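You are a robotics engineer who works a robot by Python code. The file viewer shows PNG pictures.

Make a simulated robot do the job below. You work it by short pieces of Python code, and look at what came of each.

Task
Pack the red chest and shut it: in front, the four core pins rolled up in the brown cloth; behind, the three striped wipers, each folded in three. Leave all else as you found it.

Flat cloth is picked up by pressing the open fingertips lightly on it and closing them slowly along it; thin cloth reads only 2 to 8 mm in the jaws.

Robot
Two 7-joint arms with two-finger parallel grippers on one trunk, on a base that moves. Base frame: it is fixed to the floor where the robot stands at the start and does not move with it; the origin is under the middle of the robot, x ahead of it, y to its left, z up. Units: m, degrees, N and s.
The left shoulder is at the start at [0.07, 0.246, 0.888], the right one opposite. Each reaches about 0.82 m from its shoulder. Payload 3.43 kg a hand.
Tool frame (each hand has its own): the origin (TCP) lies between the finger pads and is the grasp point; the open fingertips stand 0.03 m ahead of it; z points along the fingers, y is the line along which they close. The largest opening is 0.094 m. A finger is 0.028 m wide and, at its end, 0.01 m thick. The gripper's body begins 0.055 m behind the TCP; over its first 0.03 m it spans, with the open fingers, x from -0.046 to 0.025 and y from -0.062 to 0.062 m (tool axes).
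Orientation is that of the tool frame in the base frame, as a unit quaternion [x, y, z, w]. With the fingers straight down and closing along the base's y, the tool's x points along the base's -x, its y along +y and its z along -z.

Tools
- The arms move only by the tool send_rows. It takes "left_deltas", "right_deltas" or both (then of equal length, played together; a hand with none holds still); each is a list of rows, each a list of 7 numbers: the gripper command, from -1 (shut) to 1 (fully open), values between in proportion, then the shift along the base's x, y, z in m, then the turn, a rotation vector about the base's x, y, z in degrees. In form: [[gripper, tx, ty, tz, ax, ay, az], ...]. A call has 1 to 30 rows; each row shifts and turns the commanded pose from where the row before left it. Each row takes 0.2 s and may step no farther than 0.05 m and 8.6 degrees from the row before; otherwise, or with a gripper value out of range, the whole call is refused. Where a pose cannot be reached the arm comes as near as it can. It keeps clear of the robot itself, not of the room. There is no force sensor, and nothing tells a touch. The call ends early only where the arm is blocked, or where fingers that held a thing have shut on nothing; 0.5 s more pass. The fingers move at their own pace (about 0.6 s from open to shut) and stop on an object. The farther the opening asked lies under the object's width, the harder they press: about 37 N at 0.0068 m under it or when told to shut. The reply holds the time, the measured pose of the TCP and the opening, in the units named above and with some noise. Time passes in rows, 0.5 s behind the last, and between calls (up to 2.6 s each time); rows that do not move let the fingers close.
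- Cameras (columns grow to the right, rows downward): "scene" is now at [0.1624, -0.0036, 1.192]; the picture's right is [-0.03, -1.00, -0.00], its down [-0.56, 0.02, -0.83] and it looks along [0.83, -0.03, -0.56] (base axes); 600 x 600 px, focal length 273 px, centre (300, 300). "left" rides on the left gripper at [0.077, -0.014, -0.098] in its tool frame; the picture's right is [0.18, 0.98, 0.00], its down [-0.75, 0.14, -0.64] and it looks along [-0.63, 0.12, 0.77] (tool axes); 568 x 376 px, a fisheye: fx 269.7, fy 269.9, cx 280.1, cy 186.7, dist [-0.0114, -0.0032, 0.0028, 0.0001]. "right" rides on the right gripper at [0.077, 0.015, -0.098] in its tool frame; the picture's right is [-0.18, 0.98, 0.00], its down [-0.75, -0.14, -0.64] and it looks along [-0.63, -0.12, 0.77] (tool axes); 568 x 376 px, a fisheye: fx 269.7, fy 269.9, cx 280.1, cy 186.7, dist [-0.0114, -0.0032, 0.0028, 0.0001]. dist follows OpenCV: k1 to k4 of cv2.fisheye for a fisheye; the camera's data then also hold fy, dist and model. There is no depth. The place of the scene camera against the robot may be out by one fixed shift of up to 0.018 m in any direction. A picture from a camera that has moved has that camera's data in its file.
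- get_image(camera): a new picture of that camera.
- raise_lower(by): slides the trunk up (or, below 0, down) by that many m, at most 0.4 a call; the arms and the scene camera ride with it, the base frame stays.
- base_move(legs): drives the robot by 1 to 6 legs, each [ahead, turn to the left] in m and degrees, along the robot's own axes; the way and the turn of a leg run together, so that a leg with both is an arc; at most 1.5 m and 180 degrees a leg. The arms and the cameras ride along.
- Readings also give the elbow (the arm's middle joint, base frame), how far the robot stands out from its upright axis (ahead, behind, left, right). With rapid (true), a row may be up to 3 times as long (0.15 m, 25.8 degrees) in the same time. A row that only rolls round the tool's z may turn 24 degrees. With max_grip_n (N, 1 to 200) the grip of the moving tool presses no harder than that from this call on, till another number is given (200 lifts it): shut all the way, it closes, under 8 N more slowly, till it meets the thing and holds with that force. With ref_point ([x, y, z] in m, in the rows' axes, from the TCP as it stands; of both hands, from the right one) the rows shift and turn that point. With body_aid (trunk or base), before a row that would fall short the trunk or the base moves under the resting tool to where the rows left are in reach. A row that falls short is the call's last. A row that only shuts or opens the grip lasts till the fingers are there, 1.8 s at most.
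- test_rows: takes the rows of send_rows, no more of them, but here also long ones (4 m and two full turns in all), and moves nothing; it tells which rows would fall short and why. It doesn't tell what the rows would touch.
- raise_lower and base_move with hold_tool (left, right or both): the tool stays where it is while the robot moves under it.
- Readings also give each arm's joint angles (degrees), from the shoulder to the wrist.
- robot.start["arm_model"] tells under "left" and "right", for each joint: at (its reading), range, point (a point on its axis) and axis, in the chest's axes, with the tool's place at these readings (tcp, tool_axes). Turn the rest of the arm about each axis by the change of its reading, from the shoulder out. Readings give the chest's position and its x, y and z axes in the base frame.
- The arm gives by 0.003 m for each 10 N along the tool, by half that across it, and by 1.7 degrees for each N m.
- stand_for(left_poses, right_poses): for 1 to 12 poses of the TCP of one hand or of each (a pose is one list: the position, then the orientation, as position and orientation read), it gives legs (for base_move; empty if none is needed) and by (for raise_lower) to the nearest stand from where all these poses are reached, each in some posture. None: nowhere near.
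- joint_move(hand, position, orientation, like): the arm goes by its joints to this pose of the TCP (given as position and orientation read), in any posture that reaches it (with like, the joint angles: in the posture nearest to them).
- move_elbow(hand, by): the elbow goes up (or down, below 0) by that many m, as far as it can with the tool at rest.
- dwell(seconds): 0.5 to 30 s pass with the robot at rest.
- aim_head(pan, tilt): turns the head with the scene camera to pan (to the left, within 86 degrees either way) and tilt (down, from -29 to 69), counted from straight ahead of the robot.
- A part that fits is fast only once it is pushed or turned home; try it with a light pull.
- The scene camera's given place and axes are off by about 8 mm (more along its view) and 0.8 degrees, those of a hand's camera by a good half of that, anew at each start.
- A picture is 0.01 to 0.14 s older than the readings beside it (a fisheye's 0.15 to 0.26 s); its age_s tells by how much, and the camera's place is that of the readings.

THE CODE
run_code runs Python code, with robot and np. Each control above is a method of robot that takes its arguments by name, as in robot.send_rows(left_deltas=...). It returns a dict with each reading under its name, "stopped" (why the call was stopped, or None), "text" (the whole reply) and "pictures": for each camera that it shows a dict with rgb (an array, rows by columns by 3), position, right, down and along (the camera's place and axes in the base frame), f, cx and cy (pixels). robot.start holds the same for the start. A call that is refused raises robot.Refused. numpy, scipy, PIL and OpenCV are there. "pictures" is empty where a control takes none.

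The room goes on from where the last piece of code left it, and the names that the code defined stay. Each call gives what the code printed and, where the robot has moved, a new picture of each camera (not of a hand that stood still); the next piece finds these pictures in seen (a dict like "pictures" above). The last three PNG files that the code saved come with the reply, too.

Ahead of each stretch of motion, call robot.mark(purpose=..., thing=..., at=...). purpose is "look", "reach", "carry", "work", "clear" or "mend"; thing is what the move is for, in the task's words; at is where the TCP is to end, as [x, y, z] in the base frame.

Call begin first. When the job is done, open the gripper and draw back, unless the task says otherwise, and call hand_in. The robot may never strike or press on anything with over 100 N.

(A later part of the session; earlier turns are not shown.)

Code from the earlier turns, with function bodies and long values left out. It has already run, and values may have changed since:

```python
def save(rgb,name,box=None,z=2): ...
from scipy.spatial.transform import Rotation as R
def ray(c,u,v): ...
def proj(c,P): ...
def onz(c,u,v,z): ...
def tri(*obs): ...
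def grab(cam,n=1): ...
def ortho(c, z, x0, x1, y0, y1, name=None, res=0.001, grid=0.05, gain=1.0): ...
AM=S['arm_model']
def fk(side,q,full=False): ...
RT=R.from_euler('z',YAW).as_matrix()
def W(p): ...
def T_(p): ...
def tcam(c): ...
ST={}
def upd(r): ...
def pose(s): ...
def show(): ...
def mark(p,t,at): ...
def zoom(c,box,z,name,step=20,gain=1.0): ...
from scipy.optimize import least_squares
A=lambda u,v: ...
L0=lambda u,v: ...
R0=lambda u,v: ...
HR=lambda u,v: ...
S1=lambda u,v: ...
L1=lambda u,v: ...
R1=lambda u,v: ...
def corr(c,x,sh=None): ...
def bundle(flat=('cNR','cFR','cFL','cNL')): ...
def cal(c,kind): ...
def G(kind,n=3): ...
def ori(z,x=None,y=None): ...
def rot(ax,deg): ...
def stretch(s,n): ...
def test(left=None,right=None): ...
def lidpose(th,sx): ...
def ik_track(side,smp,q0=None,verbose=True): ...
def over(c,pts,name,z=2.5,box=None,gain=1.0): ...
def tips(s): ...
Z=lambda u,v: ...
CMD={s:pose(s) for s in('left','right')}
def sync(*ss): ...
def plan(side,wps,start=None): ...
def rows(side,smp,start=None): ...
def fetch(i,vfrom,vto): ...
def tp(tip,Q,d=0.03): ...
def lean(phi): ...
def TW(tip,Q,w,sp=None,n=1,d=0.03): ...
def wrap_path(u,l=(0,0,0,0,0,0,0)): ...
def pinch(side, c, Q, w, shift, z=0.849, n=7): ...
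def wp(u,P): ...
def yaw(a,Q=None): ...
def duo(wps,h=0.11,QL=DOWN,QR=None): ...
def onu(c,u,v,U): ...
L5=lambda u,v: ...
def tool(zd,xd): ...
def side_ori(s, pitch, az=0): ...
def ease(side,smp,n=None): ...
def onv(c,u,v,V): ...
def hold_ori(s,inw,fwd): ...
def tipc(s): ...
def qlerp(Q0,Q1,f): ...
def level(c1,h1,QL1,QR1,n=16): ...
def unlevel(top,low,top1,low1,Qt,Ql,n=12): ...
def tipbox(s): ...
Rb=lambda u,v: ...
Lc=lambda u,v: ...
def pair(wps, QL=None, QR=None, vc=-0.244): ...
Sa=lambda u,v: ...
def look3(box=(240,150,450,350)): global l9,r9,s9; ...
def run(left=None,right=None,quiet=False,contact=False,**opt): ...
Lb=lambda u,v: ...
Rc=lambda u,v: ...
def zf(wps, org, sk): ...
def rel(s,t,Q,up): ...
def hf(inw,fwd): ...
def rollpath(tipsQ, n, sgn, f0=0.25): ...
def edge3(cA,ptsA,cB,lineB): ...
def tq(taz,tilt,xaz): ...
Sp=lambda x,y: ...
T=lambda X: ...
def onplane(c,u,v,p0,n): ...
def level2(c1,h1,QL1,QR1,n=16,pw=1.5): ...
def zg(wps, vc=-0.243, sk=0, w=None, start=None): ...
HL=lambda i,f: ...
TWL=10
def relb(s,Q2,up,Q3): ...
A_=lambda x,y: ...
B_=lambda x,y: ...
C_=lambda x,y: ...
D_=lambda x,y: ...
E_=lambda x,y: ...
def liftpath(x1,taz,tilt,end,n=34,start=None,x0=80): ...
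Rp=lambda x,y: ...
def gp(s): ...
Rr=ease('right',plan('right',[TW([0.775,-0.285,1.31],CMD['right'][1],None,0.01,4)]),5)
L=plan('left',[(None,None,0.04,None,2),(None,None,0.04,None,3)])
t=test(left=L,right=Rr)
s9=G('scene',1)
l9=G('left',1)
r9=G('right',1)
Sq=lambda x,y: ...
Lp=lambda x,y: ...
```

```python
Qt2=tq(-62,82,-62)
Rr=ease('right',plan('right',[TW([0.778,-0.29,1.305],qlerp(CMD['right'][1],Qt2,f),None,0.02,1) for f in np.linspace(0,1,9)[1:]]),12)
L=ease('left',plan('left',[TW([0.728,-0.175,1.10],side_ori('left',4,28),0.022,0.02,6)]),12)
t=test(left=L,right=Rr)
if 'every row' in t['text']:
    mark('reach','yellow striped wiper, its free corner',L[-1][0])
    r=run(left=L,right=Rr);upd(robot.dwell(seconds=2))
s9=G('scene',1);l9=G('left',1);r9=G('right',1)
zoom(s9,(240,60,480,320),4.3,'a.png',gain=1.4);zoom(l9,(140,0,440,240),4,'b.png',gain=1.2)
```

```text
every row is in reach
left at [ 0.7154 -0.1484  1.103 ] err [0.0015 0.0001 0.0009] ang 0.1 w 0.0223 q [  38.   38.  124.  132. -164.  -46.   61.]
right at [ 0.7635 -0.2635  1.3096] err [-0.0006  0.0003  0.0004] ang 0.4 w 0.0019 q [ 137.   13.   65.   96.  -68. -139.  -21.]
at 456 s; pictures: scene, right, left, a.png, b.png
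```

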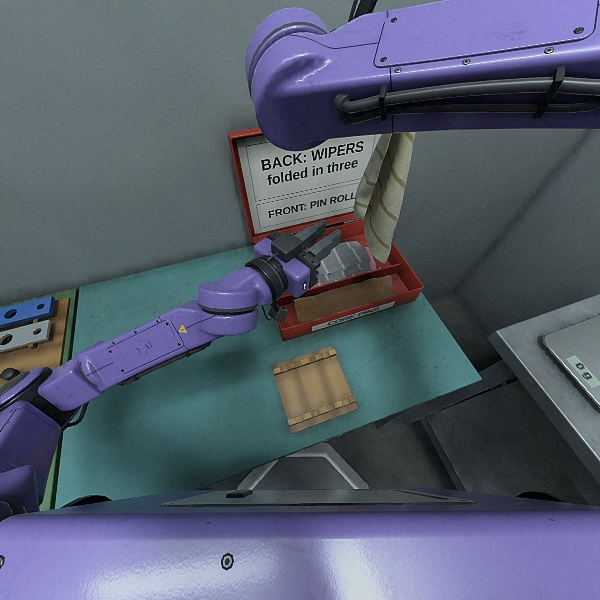

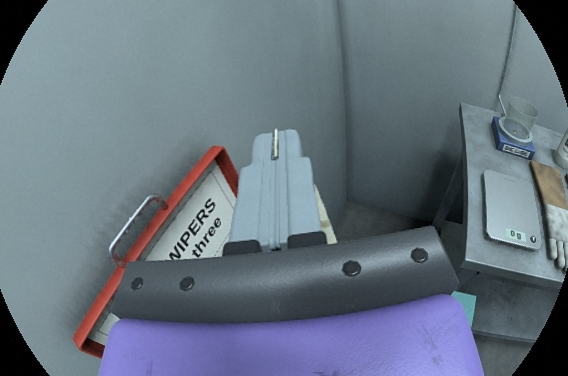

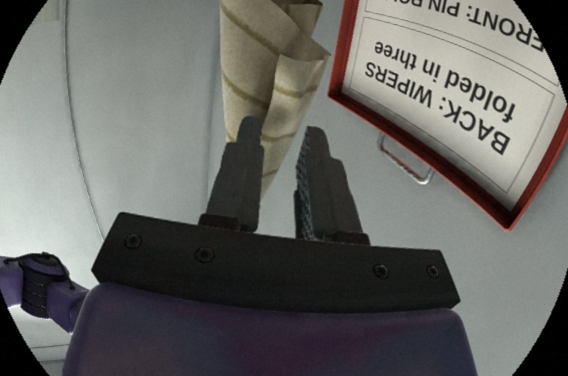

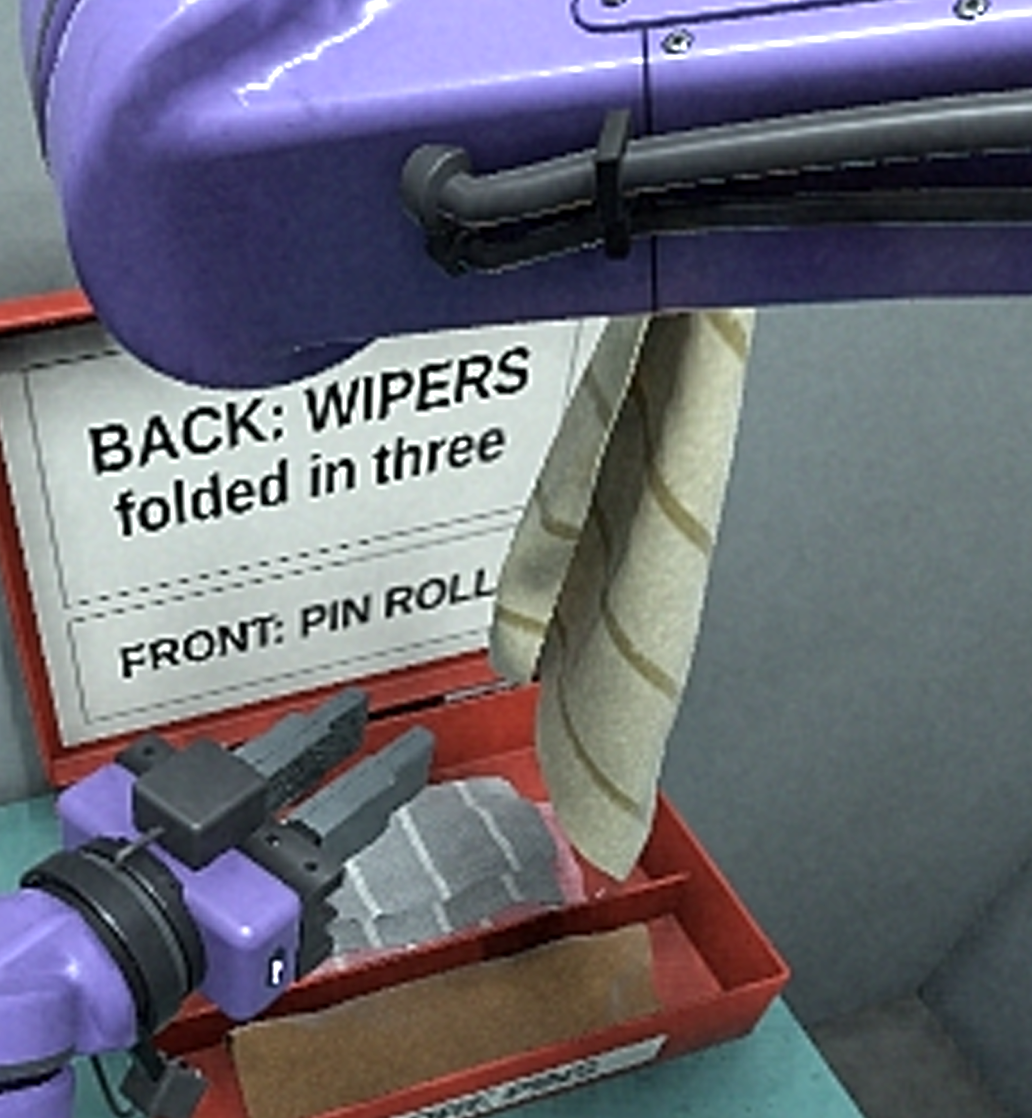

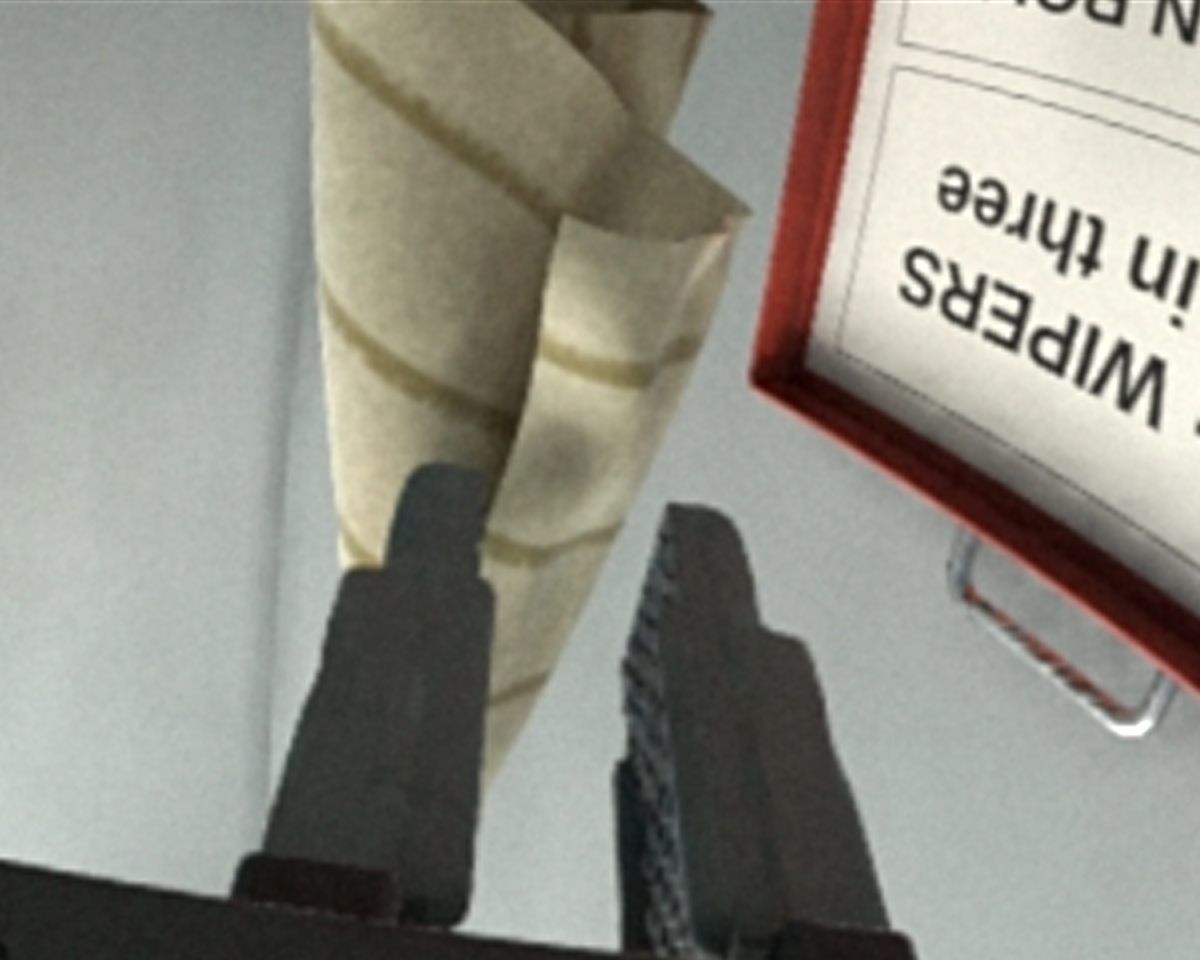

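```python
s9=G('scene',2);l9=G('left',1)
zoom(s9,(340,150,420,240),12,'a.png',gain=1.6);zoom(l9,(240,20,345,150),8,'b.png',gain=1.2)
print(T_(ST['left_elbow']))
```

```text
[0.619  0.3361 1.007 ]
at 457 s; pictures: a.png, b.png
```

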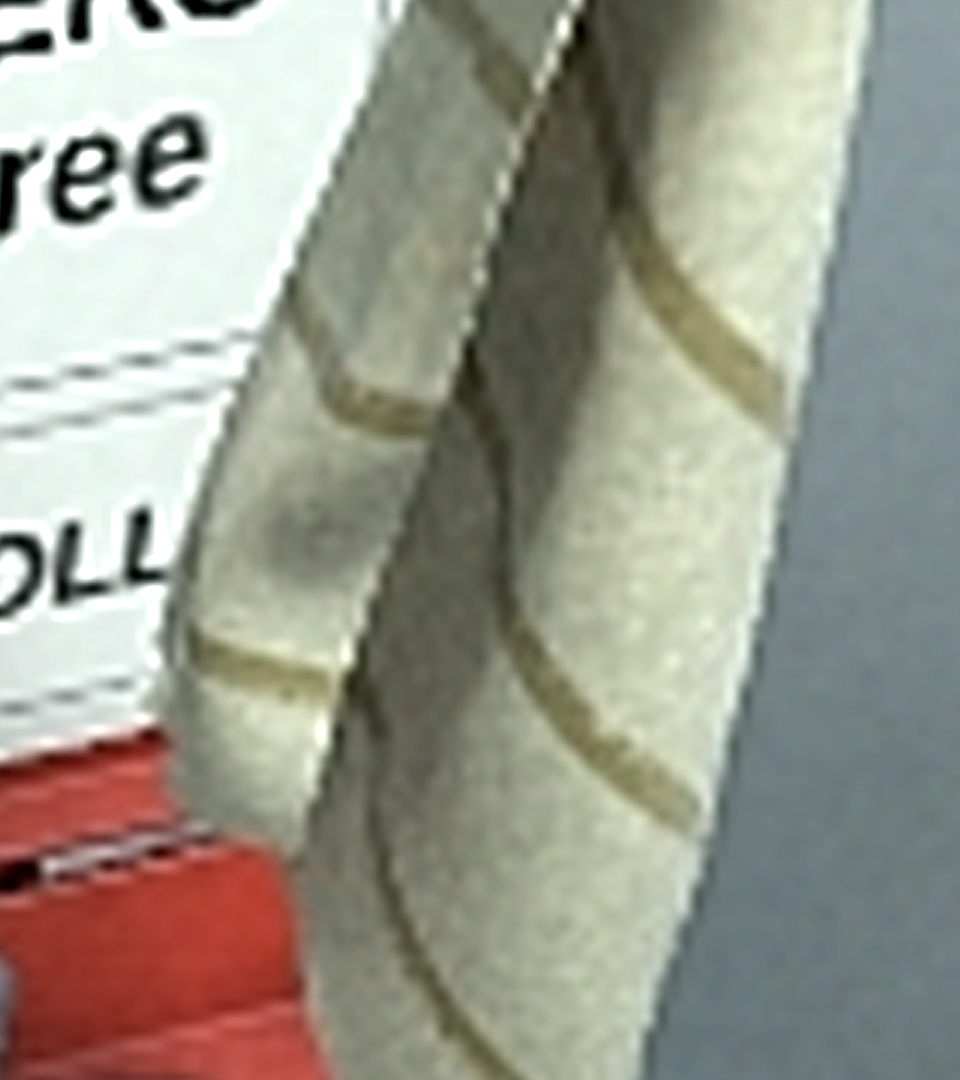

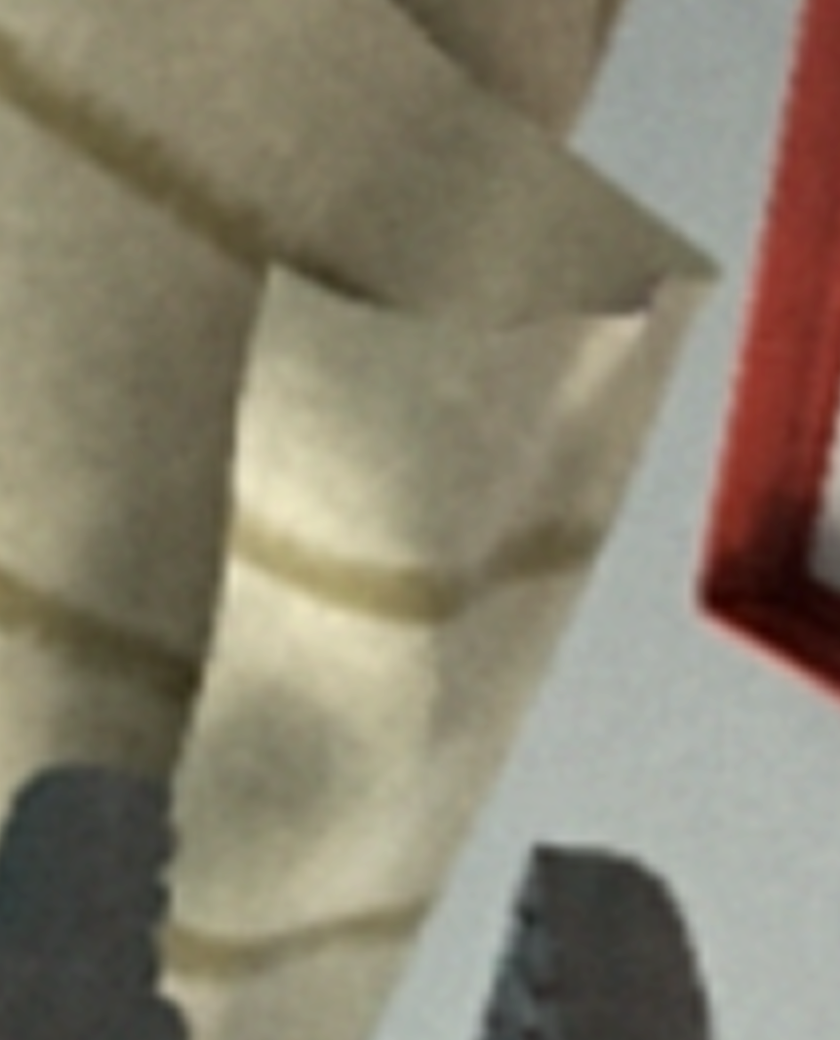

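```python
Sq=lambda x,y:(s9,340+x/12,150+y/12);Lp=lambda x,y:(l9,240+x/8,20+y/8)
A,e=tri(Sq(295,862),Lp(272,263));print('A',A,e)
print('st1',tri(Sq(340,688),Lp(233,533)));print('st2',tri(Sq(435,420),Lp(163,945)))
print('long edge');_=edge3(Lp,[(350,300),(430,320),(520,328),(640,315),(718,272)],Sq,[(295,862),(240,835),(185,815),(165,740),(160,660)])
print('st1');_=edge3(Lp,[(330,578),(440,598),(520,565),(595,540)],Sq,[(340,688),(260,670),(192,650),(178,610),(195,570)])
print('st2');_=edge3(Lp,[(240,955),(330,930),(425,912)],Sq,[(435,420),(350,405),(320,360),(290,295)])
print('body st1');_=edge3(Lp,[(260,250),(140,165),(0,55)],Sq,[(355,680),(375,760),(385,870),(430,990),(520,1080),(600,1170),(660,1250)])
print('body st2');_=edge3(Lp,[(195,675),(100,635),(0,588)],Sq,[(465,370),(495,470),(510,620),(590,735),(700,820)])
```

```text
A [ 0.763  -0.2645  1.0663] [0.0001, 0.0001]
st1 (array([ 0.7659, -0.2668,  1.0976]), [0.0002, 0.0002])
st2 (array([ 0.7635, -0.2666,  1.1474]), [0.0023, 0.0023])
long edge
(350, 300) (array([ 0.7691, -0.2577,  1.0684]), 0.0)
(430, 320) (array([ 0.7754, -0.2518,  1.0686]), 0.0)
(520, 328) (array([ 0.7879, -0.2538,  1.0686]), 0.0)
(640, 315) (array([ 0.8101, -0.2625,  1.0666]), 0.0)
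(718, 272) (array([ 0.8233, -0.2685,  1.0601]), 0.0012)
st1
(330, 578) (array([ 0.7724, -0.2559,  1.099 ]), 0.0)
(440, 598) (array([ 0.7817, -0.2486,  1.0984]), 0.0001)
(520, 565) (array([ 0.7953, -0.2541,  1.0959]), 0.0)
(595, 540) (array([ 0.8065, -0.2598,  1.0928]), 0.0023)
st2
(240, 955) (array([ 0.7717, -0.2584,  1.1465]), 0.0001)
(330, 930) (array([ 0.785 , -0.2606,  1.1453]), 0.0)
(425, 912) (array([ 0.799 , -0.2631,  1.1443]), 0.0009)
body st1
(260, 250) (array([ 0.7718, -0.2835,  1.0679]), 0.0001)
(140, 165) (array([ 0.7538, -0.2806,  1.059 ]), 0.0001)
(0, 55) (array([ 0.7379, -0.2855,  1.0487]), 0.0001)
body st2
(195, 675) (array([ 0.7777, -0.2916,  1.1241]), 0.0)
(100, 635) (array([ 0.7619, -0.2875,  1.1172]), 0.0002)
(0, 588) (array([ 0.7481, -0.2874,  1.111 ]), 0.0001)
at 457 s; pictures: none, as the robot has not moved
```

```python
Qg=side_ori('left',2,90);print(Qg.round(2))
L=ease('left',plan('left',[TW([0.722,-0.225,1.088],qlerp(CMD['left'][1],Qg,0.55),0.022,0.02,4),TW([0.738,-0.259,1.078],Qg,0.022,0.02,4)]),13)
L2=plan('left',[TW([0.783,-0.259,1.078],Qg,0.022,0.012,4)],start=L[-1])
t=test(left=L+L2)
o=ik_track('left',L+L2)
T,Qq,pts,axs=fk('left',o[-1][0],True);C=T_(ST['chest position']);Rc=RT.T@np.array(ST['chest axes']).T
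print([(C+Rc@q).round(3) for q in pts]);print('right elbow',T_(ST['right_elbow']))
```

```text
[[-0.03  0.    1.  ]
 [ 0.    1.   -0.  ]
 [-1.    0.   -0.03]]
left hand would fall short: row 4, 5, 6, 7, 8, 9, 10, 11, 12 (row 4: joint 3, 5 at its end (1 is at the shoulder); short by 0.012 m and 6.0 degrees; another posture of the arm reaches the last pose; with body_aid the robot looks for a place from which the rows are in reach)
(array([  35.,   36.,  126.,  132., -164.,  -48.,   58.]), 0.0)
(array([  -1.,   -8.,  146.,  131., -164.,  -56.,    7.]), 0.1)
(array([ -19.,  -23.,  147.,  129., -164.,  -41.,  -23.]), 55.9)
(array([ -27.,  -23.,  146.,  123., -164.,  -13.,  -43.]), 108.3)
(array([   6.,  -23.,  127.,  102.,  -96.,   72., -151.]), 0.0)
(array([  24.,  -23.,  121.,   87., -104.,  100., -149.]), 0.0)
(array([  32.,  -23.,  117.,   80., -104.,  111., -150.]), 0.0)
(array([  34.,  -22.,  119.,   79., -101.,  109., -148.]), 0.0)
(array([  37.,  -21.,  121.,   77.,  -97.,  106., -145.]), 0.0)
(array([  37.,  -21.,  121.,   77.,  -97.,  106., -145.]), 0.0)
[array([0.392, 0.17 , 1.187]), array([0.414, 0.235, 1.187]), array([0.45 , 0.191, 1.123]), array([0.535, 0.061, 0.988]), array([ 0.554, -0.047,  1.002]), array([ 0.567, -0.258,  1.087]), array([ 0.622, -0.257,  1.085])]
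right elbow [ 0.4426 -0.3341  1.39  ]
at 457 s; pictures: scene
```

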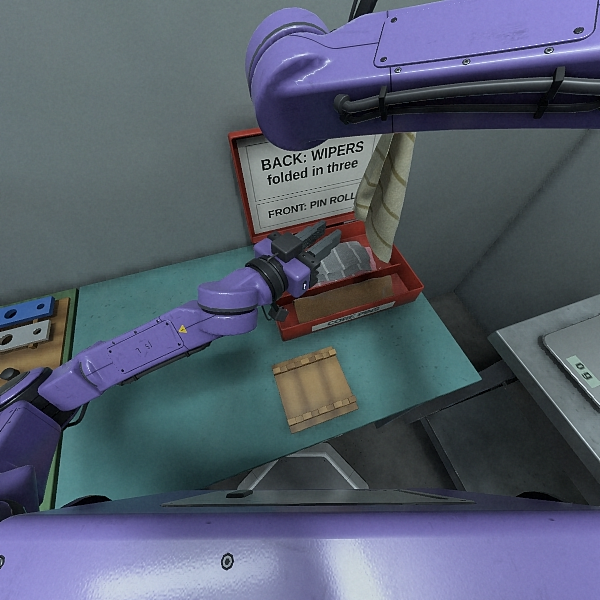

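```python
def armpts(side,q):
    T,Qq,pts,axs=fk(side,q,True);return [(C+Rc@x).round(3) for x in(pts[3],pts[5])]
cur=[(*CMD['left'],0)]
for q0 in([90,55,100,132,-110,-46,60],[115,50,80,132,-80,-50,60],[70,50,110,132,-130,-46,60]):
    o=ik_track('left',cur*2+L+L2,q0=q0,verbose=False)
    print(q0);[print('  ',x,armpts('left',x[0])) for x in(o[1],o[8],o[-1])];print('   max err',max(x[1] for x in o))
```

```text
[90, 55, 100, 132, -110, -46, 60]
   (array([  38.,   38.,  124.,  132., -164.,  -47.,   61.]), 0.0) [array([0.618, 0.335, 1.006]), array([0.624, 0.018, 1.115])]
   (array([ -27.,  -23.,  146.,  123., -164.,  -13.,  -43.]), 108.3) [array([0.282, 0.144, 0.945]), array([ 0.552, -0.041,  1.02 ])]
   (array([  37.,  -21.,  121.,   77.,  -97.,  106., -145.]), 0.0) [array([0.535, 0.061, 0.988]), array([ 0.567, -0.258,  1.087])]
   max err 108.3
[115, 50, 80, 132, -80, -50, 60]
   (array([  38.,   38.,  124.,  132., -164.,  -47.,   61.]), 0.0) [array([0.618, 0.335, 1.006]), array([0.624, 0.018, 1.115])]
   (array([ -27.,  -23.,  146.,  123., -164.,  -13.,  -43.]), 108.3) [array([0.282, 0.144, 0.945]), array([ 0.552, -0.041,  1.02 ])]
   (array([  37.,  -21.,  121.,   77.,  -97.,  106., -145.]), 0.0) [array([0.535, 0.061, 0.988]), array([ 0.567, -0.258,  1.087])]
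   max err 108.3
[70, 50, 110, 132, -130, -46, 60]
   (array([  38.,   38.,  124.,  132., -164.,  -47.,   61.]), 0.0) [array([0.618, 0.335, 1.006]), array([0.624, 0.018, 1.115])]
   (array([ -27.,  -23.,  146.,  123., -164.,  -13.,  -43.]), 108.3) [array([0.282, 0.144, 0.945]), array([ 0.552, -0.041,  1.02 ])]
   (array([  37.,  -21.,  121.,   77.,  -97.,  106., -145.]), 0.0) [array([0.535, 0.061, 0.988]), array([ 0.567, -0.258,  1.087])]
   max err 108.3
at 457 s; pictures: none, as the robot has not moved
```

```python
def ikm(side,p,Q,q0):
    rg=np.array(AM[side]['range']);pc=Rc.T@(p-C);Qc=Rc.T@Q
    def f(x):
        T,Qq=fk(side,x);m=np.minimum(x-rg[:,0],rg[:,1]-x)
        return np.r_[(T-pc)*1000,R.from_matrix(Qq@Qc.T).as_rotvec()*300,np.maximum(0,20-m)*0.03,(x-q0)*0.001]
    o=least_squares(f,np.clip(q0,rg[:,0]+.1,rg[:,1]-.1),bounds=(rg[:,0],rg[:,1]),max_nfev=40);x=o.x
    return x.round(),round(float(np.linalg.norm(o.fun[:6])),1),round(float(np.minimum(x-rg[:,0],rg[:,1]-x).min()))
qL=np.array(ST['left_joint angles'],float)
for u,v in[(0.76,-0.26),(0.84,-0.26),(0.80,-0.15),(0.86,-0.15),(0.82,-0.07)]:
    for hd,pt in[(0,2),(-15,2),(-15,15),(-30,5),(-30,15)]:
        Q=side_ori('left',pt,90+hd);x,e,m=ikm('left',tp([u,v,1.08],Q),Q,qL);print((u,v),hd,pt,x,e,m,armpts('left',x)[0])
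```

```text
(0.76, -0.26) 0 2 [  69.  -13.   91.   79. -144. -142.  145.] 0.0 10 [0.629 0.066 1.089]
(0.76, -0.26) -15 2 [  79.   -2.   83.   94. -144. -126.  141.] 0.0 20 [0.67  0.11  1.129]
(0.76, -0.26) -15 15 [  68.   -3.   98.   95. -144. -124.  125.] 0.0 20 [0.655 0.109 1.083]
(0.76, -0.26) -30 5 [  82.    9.   82.  106. -153. -104.  129.] 0.0 11 [0.692 0.161 1.143]
(0.76, -0.26) -30 15 [  77.    9.   92.  106. -145. -103.  118.] 0.0 19 [0.688 0.162 1.123]
(0.84, -0.26) 0 2 [  78.  -11.   86.   70. -144. -124.  139.] 0.0 12 [0.646 0.07  1.127]
(0.84, -0.26) -15 2 [  83.    1.   80.   86. -150. -108.  135.] 0.0 14 [0.679 0.123 1.147]
(0.84, -0.26) -15 15 [  77.    2.   95.   87. -144. -107.  120.] 0.0 20 [0.677 0.128 1.124]
(0.84, -0.26) -30 5 [  87.   12.   79.   97. -157.  -87.  125.] 0.0 7 [0.698 0.175 1.166]
(0.84, -0.26) -30 15 [  79.   13.   93.   96. -149.  -86.  108.] 0.0 15 [0.695 0.181 1.134]
(0.8, -0.15) 0 2 [  67.   10.   93.  104. -144. -145.  144.] 0.0 19 [0.675 0.172 1.075]
(0.8, -0.15) -15 2 [  82.   20.   79.  116. -145. -124.  142.] 0.0 19 [0.701 0.216 1.142]
(0.8, -0.15) -15 15 [  61.   19.  105.  117. -148. -121.  117.] 0.1 16 [0.674 0.221 1.057]
(0.8, -0.15) -30 5 [  90.   31.   74.  124. -156.  -97.  132.] 0.0 8 [0.703 0.272 1.179]
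(0.8, -0.15) -30 15 [  53.   28.  114.  124. -157.  -95.   94.] 0.0 7 [0.659 0.273 1.035]
(0.86, -0.15) 0 2 [  76.   13.   88.   97. -144. -130.  141.] 0.0 20 [0.691 0.182 1.116]
(0.86, -0.15) -15 2 [  88.   22.   76.  108. -150. -109.  138.] 0.1 14 [0.704 0.226 1.17 ]
(0.86, -0.15) -15 15 [  69.   23.  102.  109. -148. -107.  114.] 0.1 16 [0.689 0.236 1.093]
(0.86, -0.15) -30 5 [  92.   33.   73.  115. -161.  -83.  128.] 0.0 3 [0.701 0.282 1.188]
(0.86, -0.15) -30 15 [  58.   31.  113.  115. -156.  -83.   91.] 0.0 8 [0.67  0.283 1.058]
(0.82, -0.07) 0 2 [  68.   27.   91.  119. -144. -142.  144.] 0.0 20 [0.686 0.256 1.086]
(0.82, -0.07) -15 2 [  79.   38.   82.  128. -156. -115.  135.] 0.0 8 [0.691 0.307 1.136]
(0.82, -0.07) -15 15 [  53.   35.  113.  129. -152. -113.  109.] 0.0 12 [0.657 0.307 1.044]
(0.82, -0.07) -30 5 [ 104.   46.   60.  133. -162.  -88.  137.] 0.0 2 [0.679 0.349 1.226]
(0.82, -0.07) -30 15 [  52.   47.  116.  134. -155.  -85.   94.] 0.0 9 [0.644 0.363 1.064]
at 457 s; pictures: none, as the robot has not moved
```

```python
Qg=side_ori('left',4,82)
for pk in(18,26):
    wp=[TW([0.726,-0.195,1.095],side_ori('left',pk,34),0.024,0.02,2),TW([0.724,-0.235,1.088],side_ori('left',pk,62),0.024,0.02,3),TW([0.739,-0.2532,1.079],Qg,0.024,0.02,3)]
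    L=ease('left',plan('left',wp),16)
    L2=plan('left',[TW([0.785,-0.2597,1.076],Qg,0.024,0.012,4)],start=L[-1])
    t=test(left=L+L2)
    if 'every row' in t['text']: break
o=ik_track('left',L+L2,verbose=False);print(o[-1],armpts('left',o[-1][0]))
```

```text
every row is in reach
(array([  62.,   -6.,   98.,   86., -163., -122.,  125.]), 0.0) [array([0.636, 0.1  , 1.057]), array([ 0.568, -0.228,  1.089])]
at 457 s; pictures: scene
```

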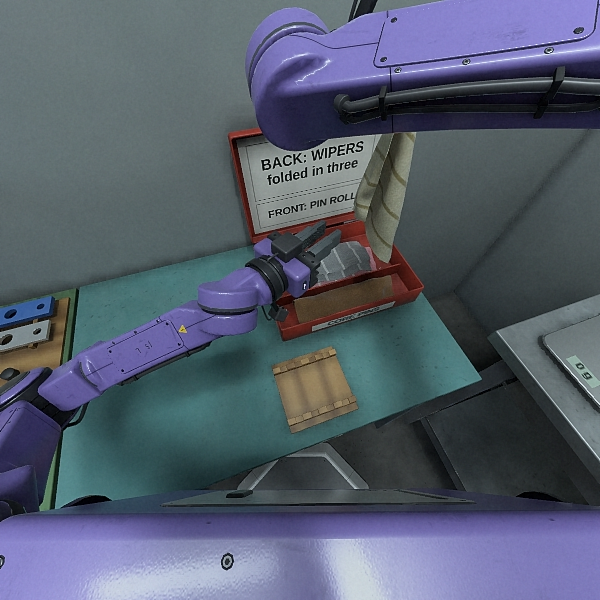

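```python
mark('reach','yellow striped wiper, its free corner',L[-1][0])
r=run(left=L)
s9=G('scene',1);l9=G('left',1)
zoom(s9,(300,130,440,290),7,'a.png',gain=1.6);over(l9,[A,[0.7659,-0.2668,1.0976],[0.7754,-0.2518,1.0686]],'b.png',6,(200,20,370,200),1.2)
```

```text
left at [ 0.7099 -0.2488  1.0821] err [0.0005 0.0002 0.001 ] ang 0.4 w 0.0223 q [  61.   -8.   96.   91. -158. -134.  131.]
at 461 s; pictures: scene, left, a.png, b.png
```

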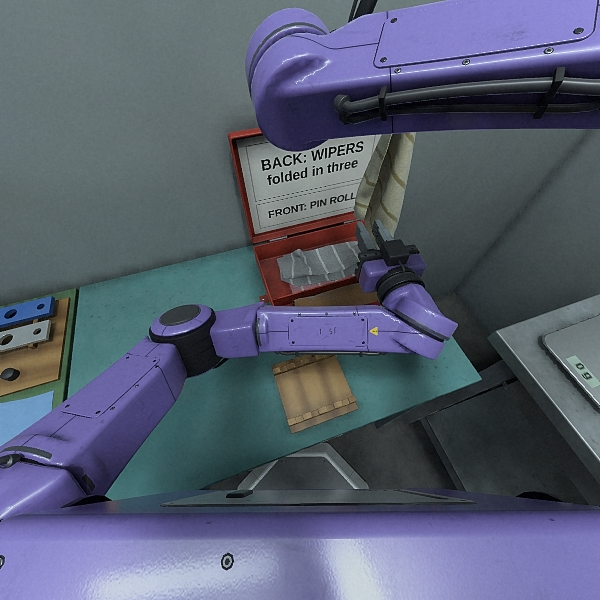

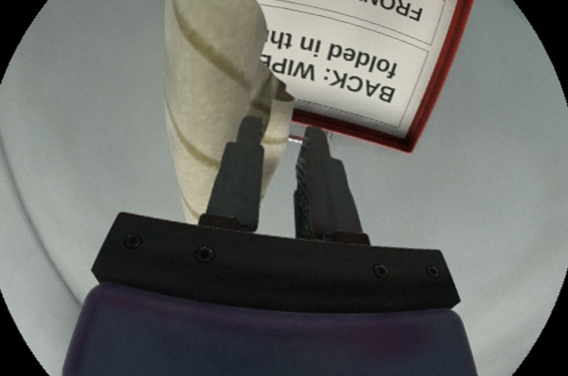

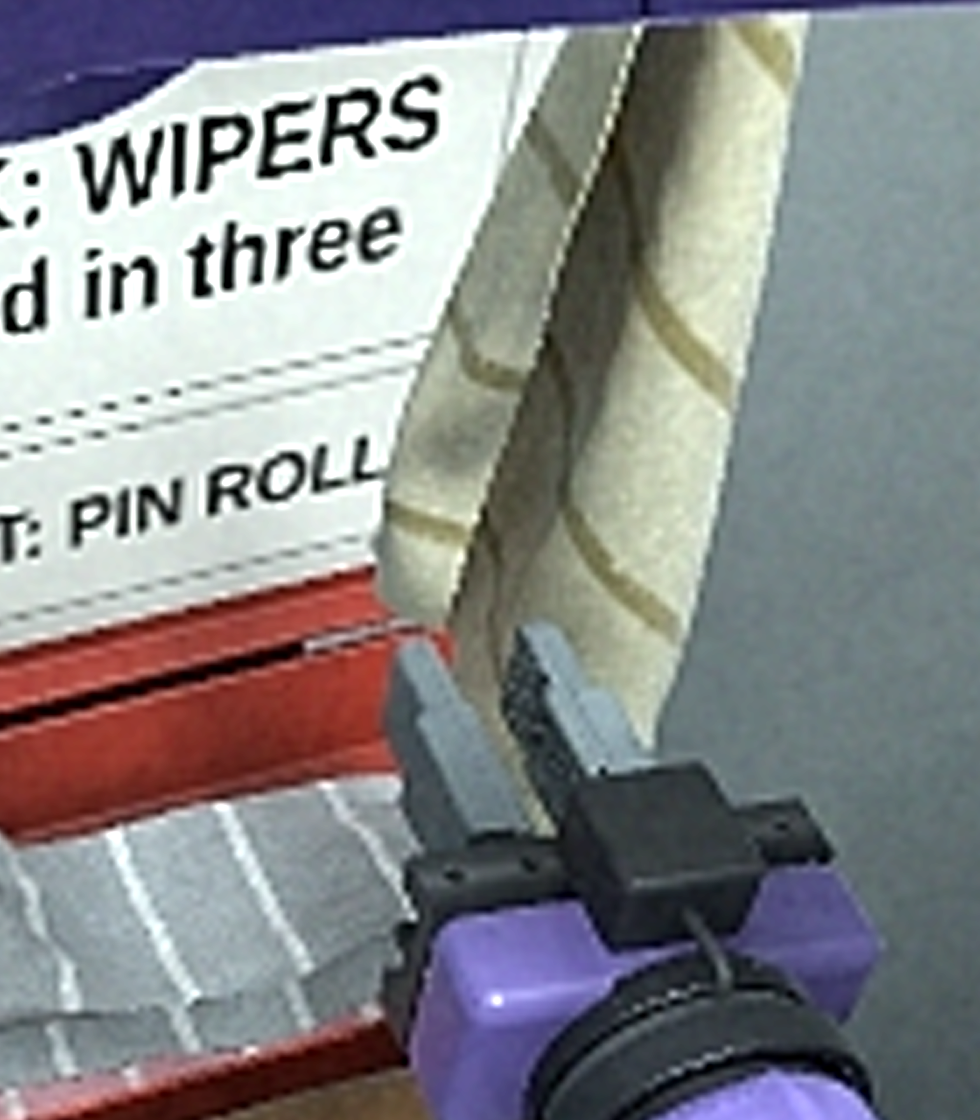

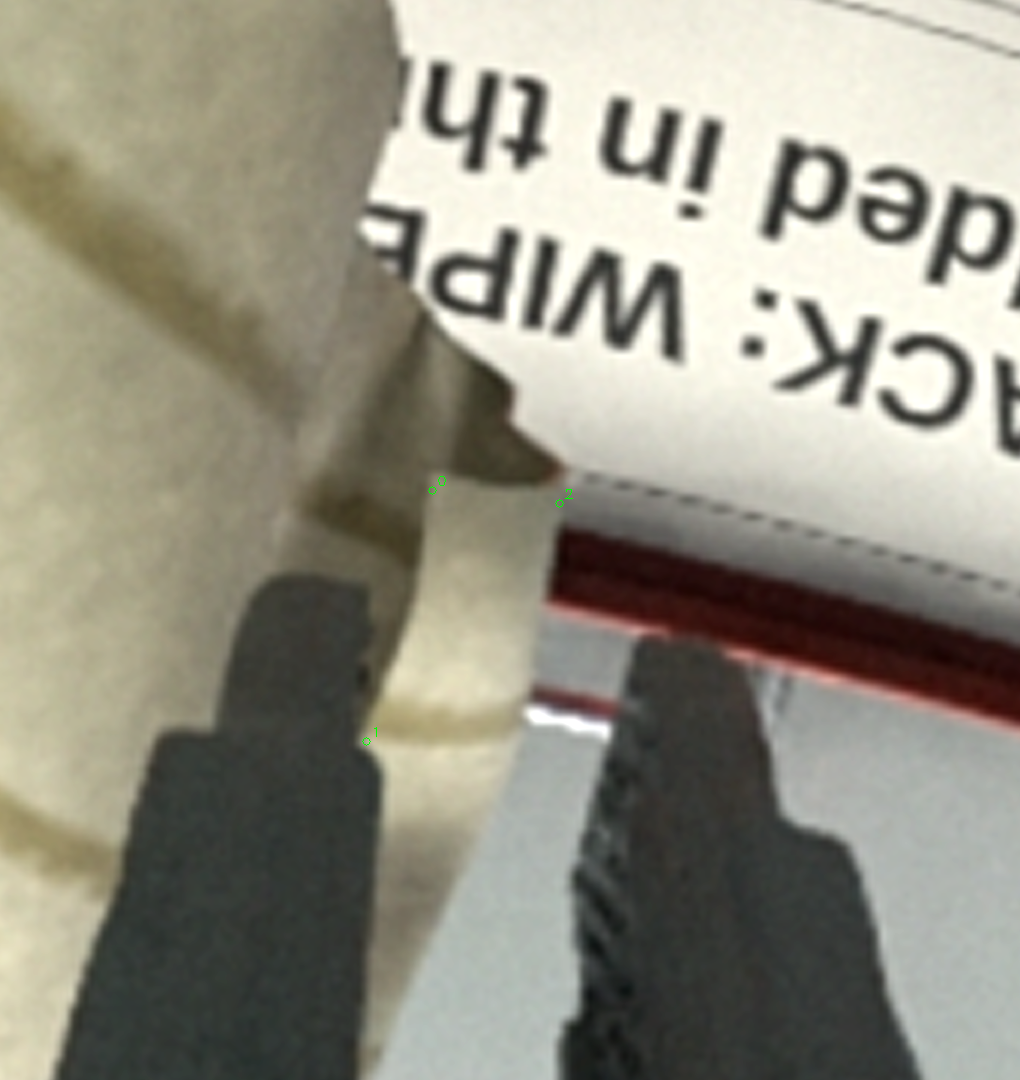

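```python
p,Q=pose('left');T=lambda X:(Q.T@(np.array(X)-p)).round(4)
A2,e=tri((l9,200+432/6,20+472/6),(s9,300+447/7,130+637/7));print(A2,e,T(A2))
A3,e=tri((l9,200+365/6,20+712/6),(s9,300+470/7,130+535/7));print(A3,e,T(A3))
p,Q=CMD['left'];zA=T(A2)[2];dx=T(A2)[0]-0.011
p0=p+Q@[dx,-0.003,0.010];p1=p+Q@[dx,-0.0025,zA-0.03+0.021]
L=plan('left',[(p0,Q,0.027,0.012,2),(p1,Q,0.027,0.012,3),(p1+Q[:,1]*0.002,None,0,None,4),(None,None,0,None,1)])
t=test(left=L)
if 'every row' in t['text'] and abs(dx)<0.006 and 0.045<zA<0.065:
    mark('reach','yellow striped wiper, its free corner',p1)
    r=run(left=L)
    s9=G('scene',1);l9=G('left',1)
    zoom(s9,(300,130,440,290),7,'a.png',gain=1.6);zoom(l9,(200,20,370,200),6,'b.png',gain=1.2)
    print(tipc('left'),tipc('right'),np.linalg.norm(tipc('left')-tipc('right')))
```

```text
[ 0.7667 -0.2651  1.0654] [0.0001, 0.0001] [ 0.0126 -0.0082  0.0595]
[ 0.7709 -0.2677  1.0962] [0.0005, 0.0005] [-0.0184 -0.0102  0.0619]
every row is in reach
left at [ 0.7607 -0.2566  1.0779] err [0.0012 0.     0.0009] ang 0.3 w 0.0049 q [  75.   -6.   87.   85. -145. -127.  139.]
[ 0.7892 -0.2608  1.075 ] [ 0.778 -0.29   1.305] 0.23216980617667624
at 465 s; pictures: scene, left, a.png, b.png
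```

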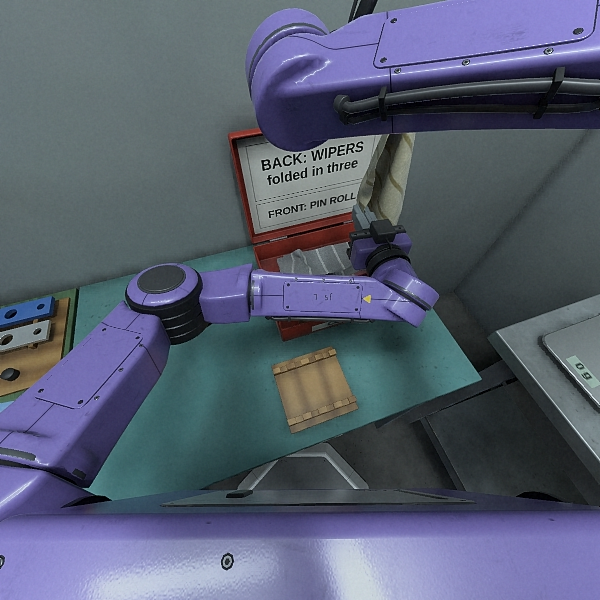

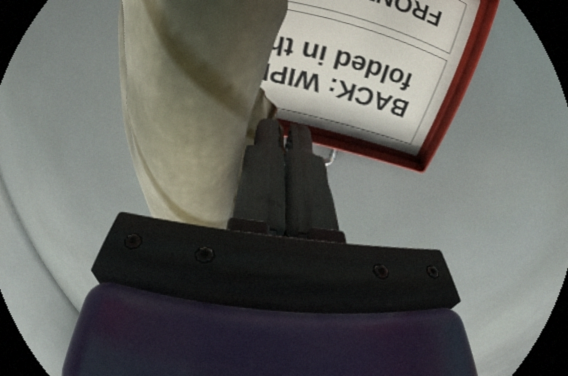

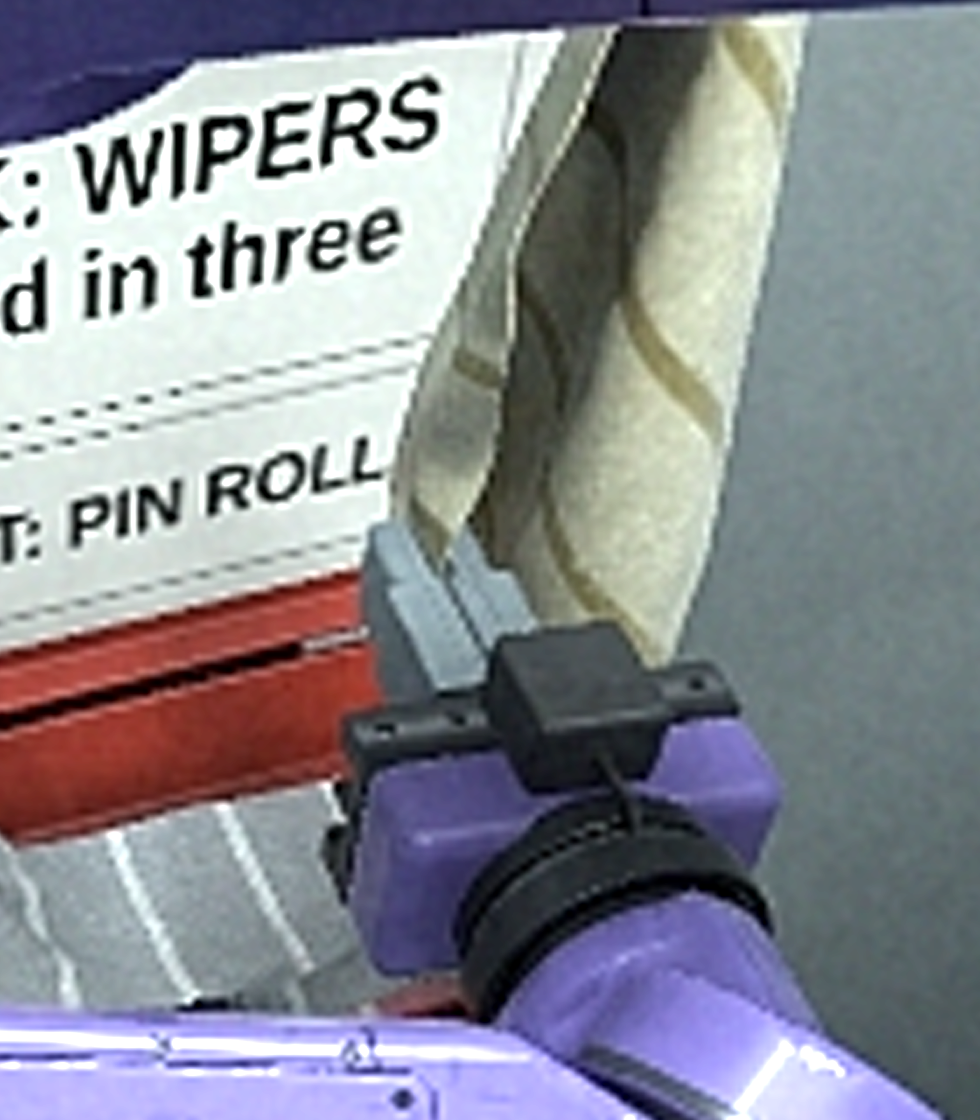

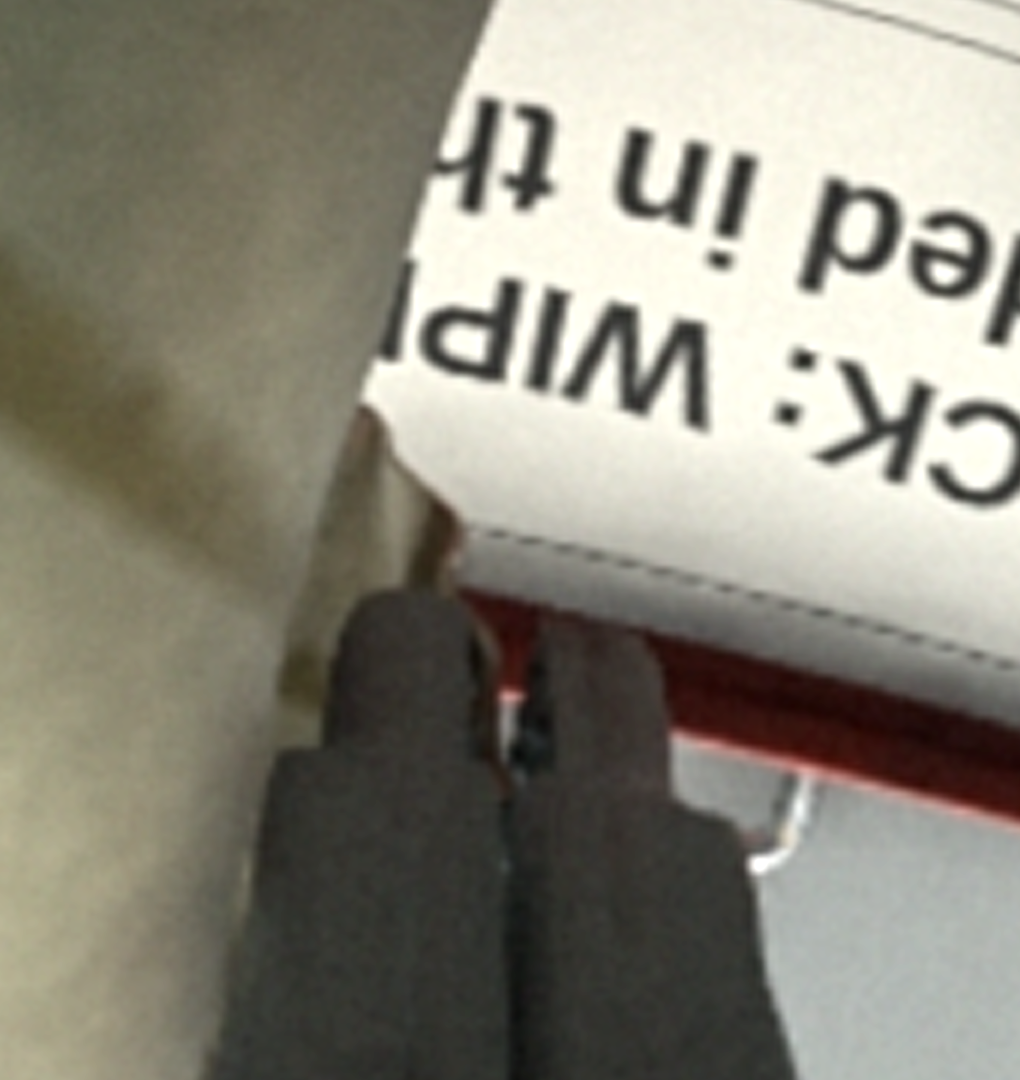

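```python
EL=np.array([-0.014,0,0.008]);ER=np.array([-0.014,0,0.009]);HL=lambda i,f: hold_ori('left',i,f)@R.from_euler('z',-TWL,degrees=True).as_matrix();TWL=0
ex=lambda s,E:CMD[s][0]+CMD[s][1]@E
l0,r0=ex('left',EL),ex('right',ER);print(l0,r0,np.linalg.norm(l0-r0))
def level3(c1,d1,QL1,QR1,n):
    c0=(l0+r0)/2;e0=(l0-r0);d0=np.linalg.norm(e0);e0=e0/d0;e1=np.array([0,1.,0]);ang=np.arccos(e0@e1);L=[];Rr=[];c1=np.array(c1,float)
    k=np.arange(n)+0.5;rr=0.2*n;v=np.minimum(1,np.minimum(k/rr,(n-k)/rr))
    for f in np.cumsum(v)/v.sum():
        e=(np.sin((1-f)*ang)*e0+np.sin(f*ang)*e1)/np.sin(ang);c=c0+(c1-c0)*f;c[2]=c0[2]+(c1[2]-c0[2])*np.sin(f*np.pi/2)+0.005*np.sin(f*np.pi);d=d0+(d1-d0)*min(1,4*f)-0.004*np.sin(f*np.pi)
        ql=qlerp(CMD['left'][1],QL1,f);qr=qlerp(CMD['right'][1],QR1,np.sin(f*np.pi/2)*0.6+0.4*f)
        L.append((c+e*d/2-ql@EL,ql,0));Rr.append((c-e*d/2-qr@ER,qr,0))
    return dict(left=L,right=Rr)
p=level3((0.785,-0.25,1.25),0.197,HL(4,18),hold_ori('right',6,18),24)
oL=ik_track('left',p['left'],verbose=False);oR=ik_track('right',p['right'],verbose=False)
for i in range(0,24,3):
    a,b=p['left'][i],p['right'][i];pl=armpts('left',oL[i][0]);pr=armpts('right',oR[i][0])
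    seg=lambda q:np.array([q[0]+(q[1]-q[0])*f for f in np.linspace(0,1,6)])
    print((a[0]+a[1][:,2]*.03).round(3),(b[0]+b[1][:,2]*.03).round(3),'gap %.3f'%np.linalg.norm(np.r_[gp(a),seg(pl)][:,None]-np.r_[gp(b),seg(pr)][None],axis=2).min(),oL[i],oR[i][1])
for s in p: a=np.array(rows(s,p[s]));print(s,np.linalg.norm(a[:,1:4],axis=1).max(),np.linalg.norm(a[:,4:],axis=1).max())
t=test(**p)
```

```text
[ 0.7684 -0.2578  1.0905] [ 0.7673 -0.2699  1.2941] 0.20396865919335336
[ 0.789 -0.26   1.076] [ 0.778 -0.291  1.305] gap 0.143 (array([  75.,   -5.,   87.,   86., -145., -127.,  138.]), 0.0) 0.0
[ 0.789 -0.246  1.086] [ 0.779 -0.304  1.307] gap 0.136 (array([  78.,    0.,   89.,   94., -139., -124.,  130.]), 0.0) 0.0
[ 0.789 -0.222  1.108] [ 0.781 -0.324  1.305] gap 0.127 (array([  84.,    9.,   93.,  104., -127., -118.,  113.]), 0.0) 0.0
[ 0.789 -0.199  1.132] [ 0.783 -0.34   1.3  ] gap 0.123 (array([  88.,   16.,  100.,  109., -112., -114.,   94.]), 0.0) 0.0
[ 0.789 -0.178  1.158] [ 0.785 -0.351  1.289] gap 0.124 (array([  92.,   19.,  106.,  107.,  -95., -114.,   76.]), 0.0) 0.0
[ 0.79  -0.16   1.183] [ 0.787 -0.359  1.272] gap 0.132 (array([  96.,   19.,  111.,   99.,  -76., -120.,   62.]), 0.0) 0.0
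[ 0.791 -0.147  1.208] [ 0.79  -0.361  1.251] gap 0.139 (array([ 102.,   16.,  111.,   87.,  -58., -130.,   51.]), 0.0) 0.0
[ 0.792 -0.14   1.225] [ 0.792 -0.361  1.232] gap 0.143 (array([ 107.,   11.,  109.,   76.,  -44., -139.,   45.]), 0.0) 0.0
left 0.013077682788676485 5.305702355387378
right 0.008421160690880171 6.052071609232538
every row is in reach
at 465 s; pictures: scene
```

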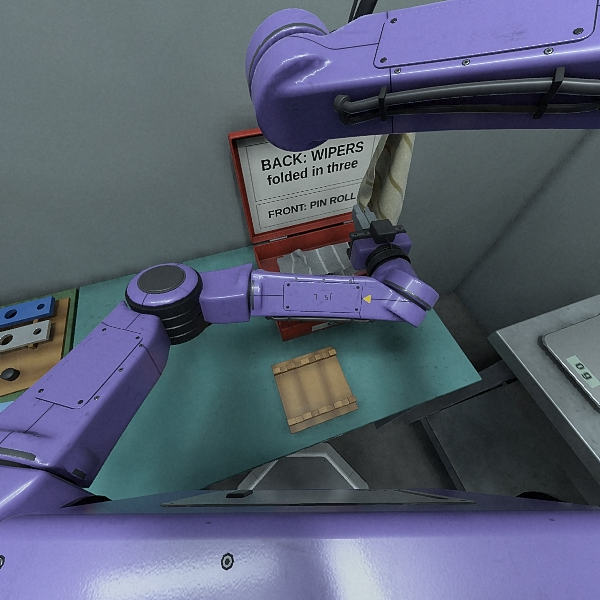

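```python
p=level3((0.785,-0.25,1.245),0.198,HL(4,18),hold_ori('right',6,18),20)
t=test(**p)
if 'every row' in t['text']:
    mark('carry','yellow striped wiper',p['left'][-1][0])
    r=run(**p);upd(robot.dwell(seconds=1.5))
    s9=G('scene',1);l9=G('left',1);r9=G('right',1)
    zoom(s9,(260,80,470,310),5,'a.png',gain=1.4);zoom(l9,(170,0,430,200),4,'b.png',gain=1.0);zoom(r9,(170,0,430,200),4,'c.png',gain=1.1)
```

```text
every row is in reach
left at [ 0.784  -0.1362  1.2527] err [0.0012 0.0002 0.001 ] ang 0.3 w 0.0019 q [ 109.   11.  107.   74.  -42. -138.   42.]
right at [ 0.782  -0.3635  1.2521] err [-0.0007  0.0004 -0.    ] ang 0.5 w 0.0019 q [ 120.   38.   85.   70.  -35. -111.  -38.]
at 471 s; pictures: scene, right, left, a.png, b.png, c.png
```

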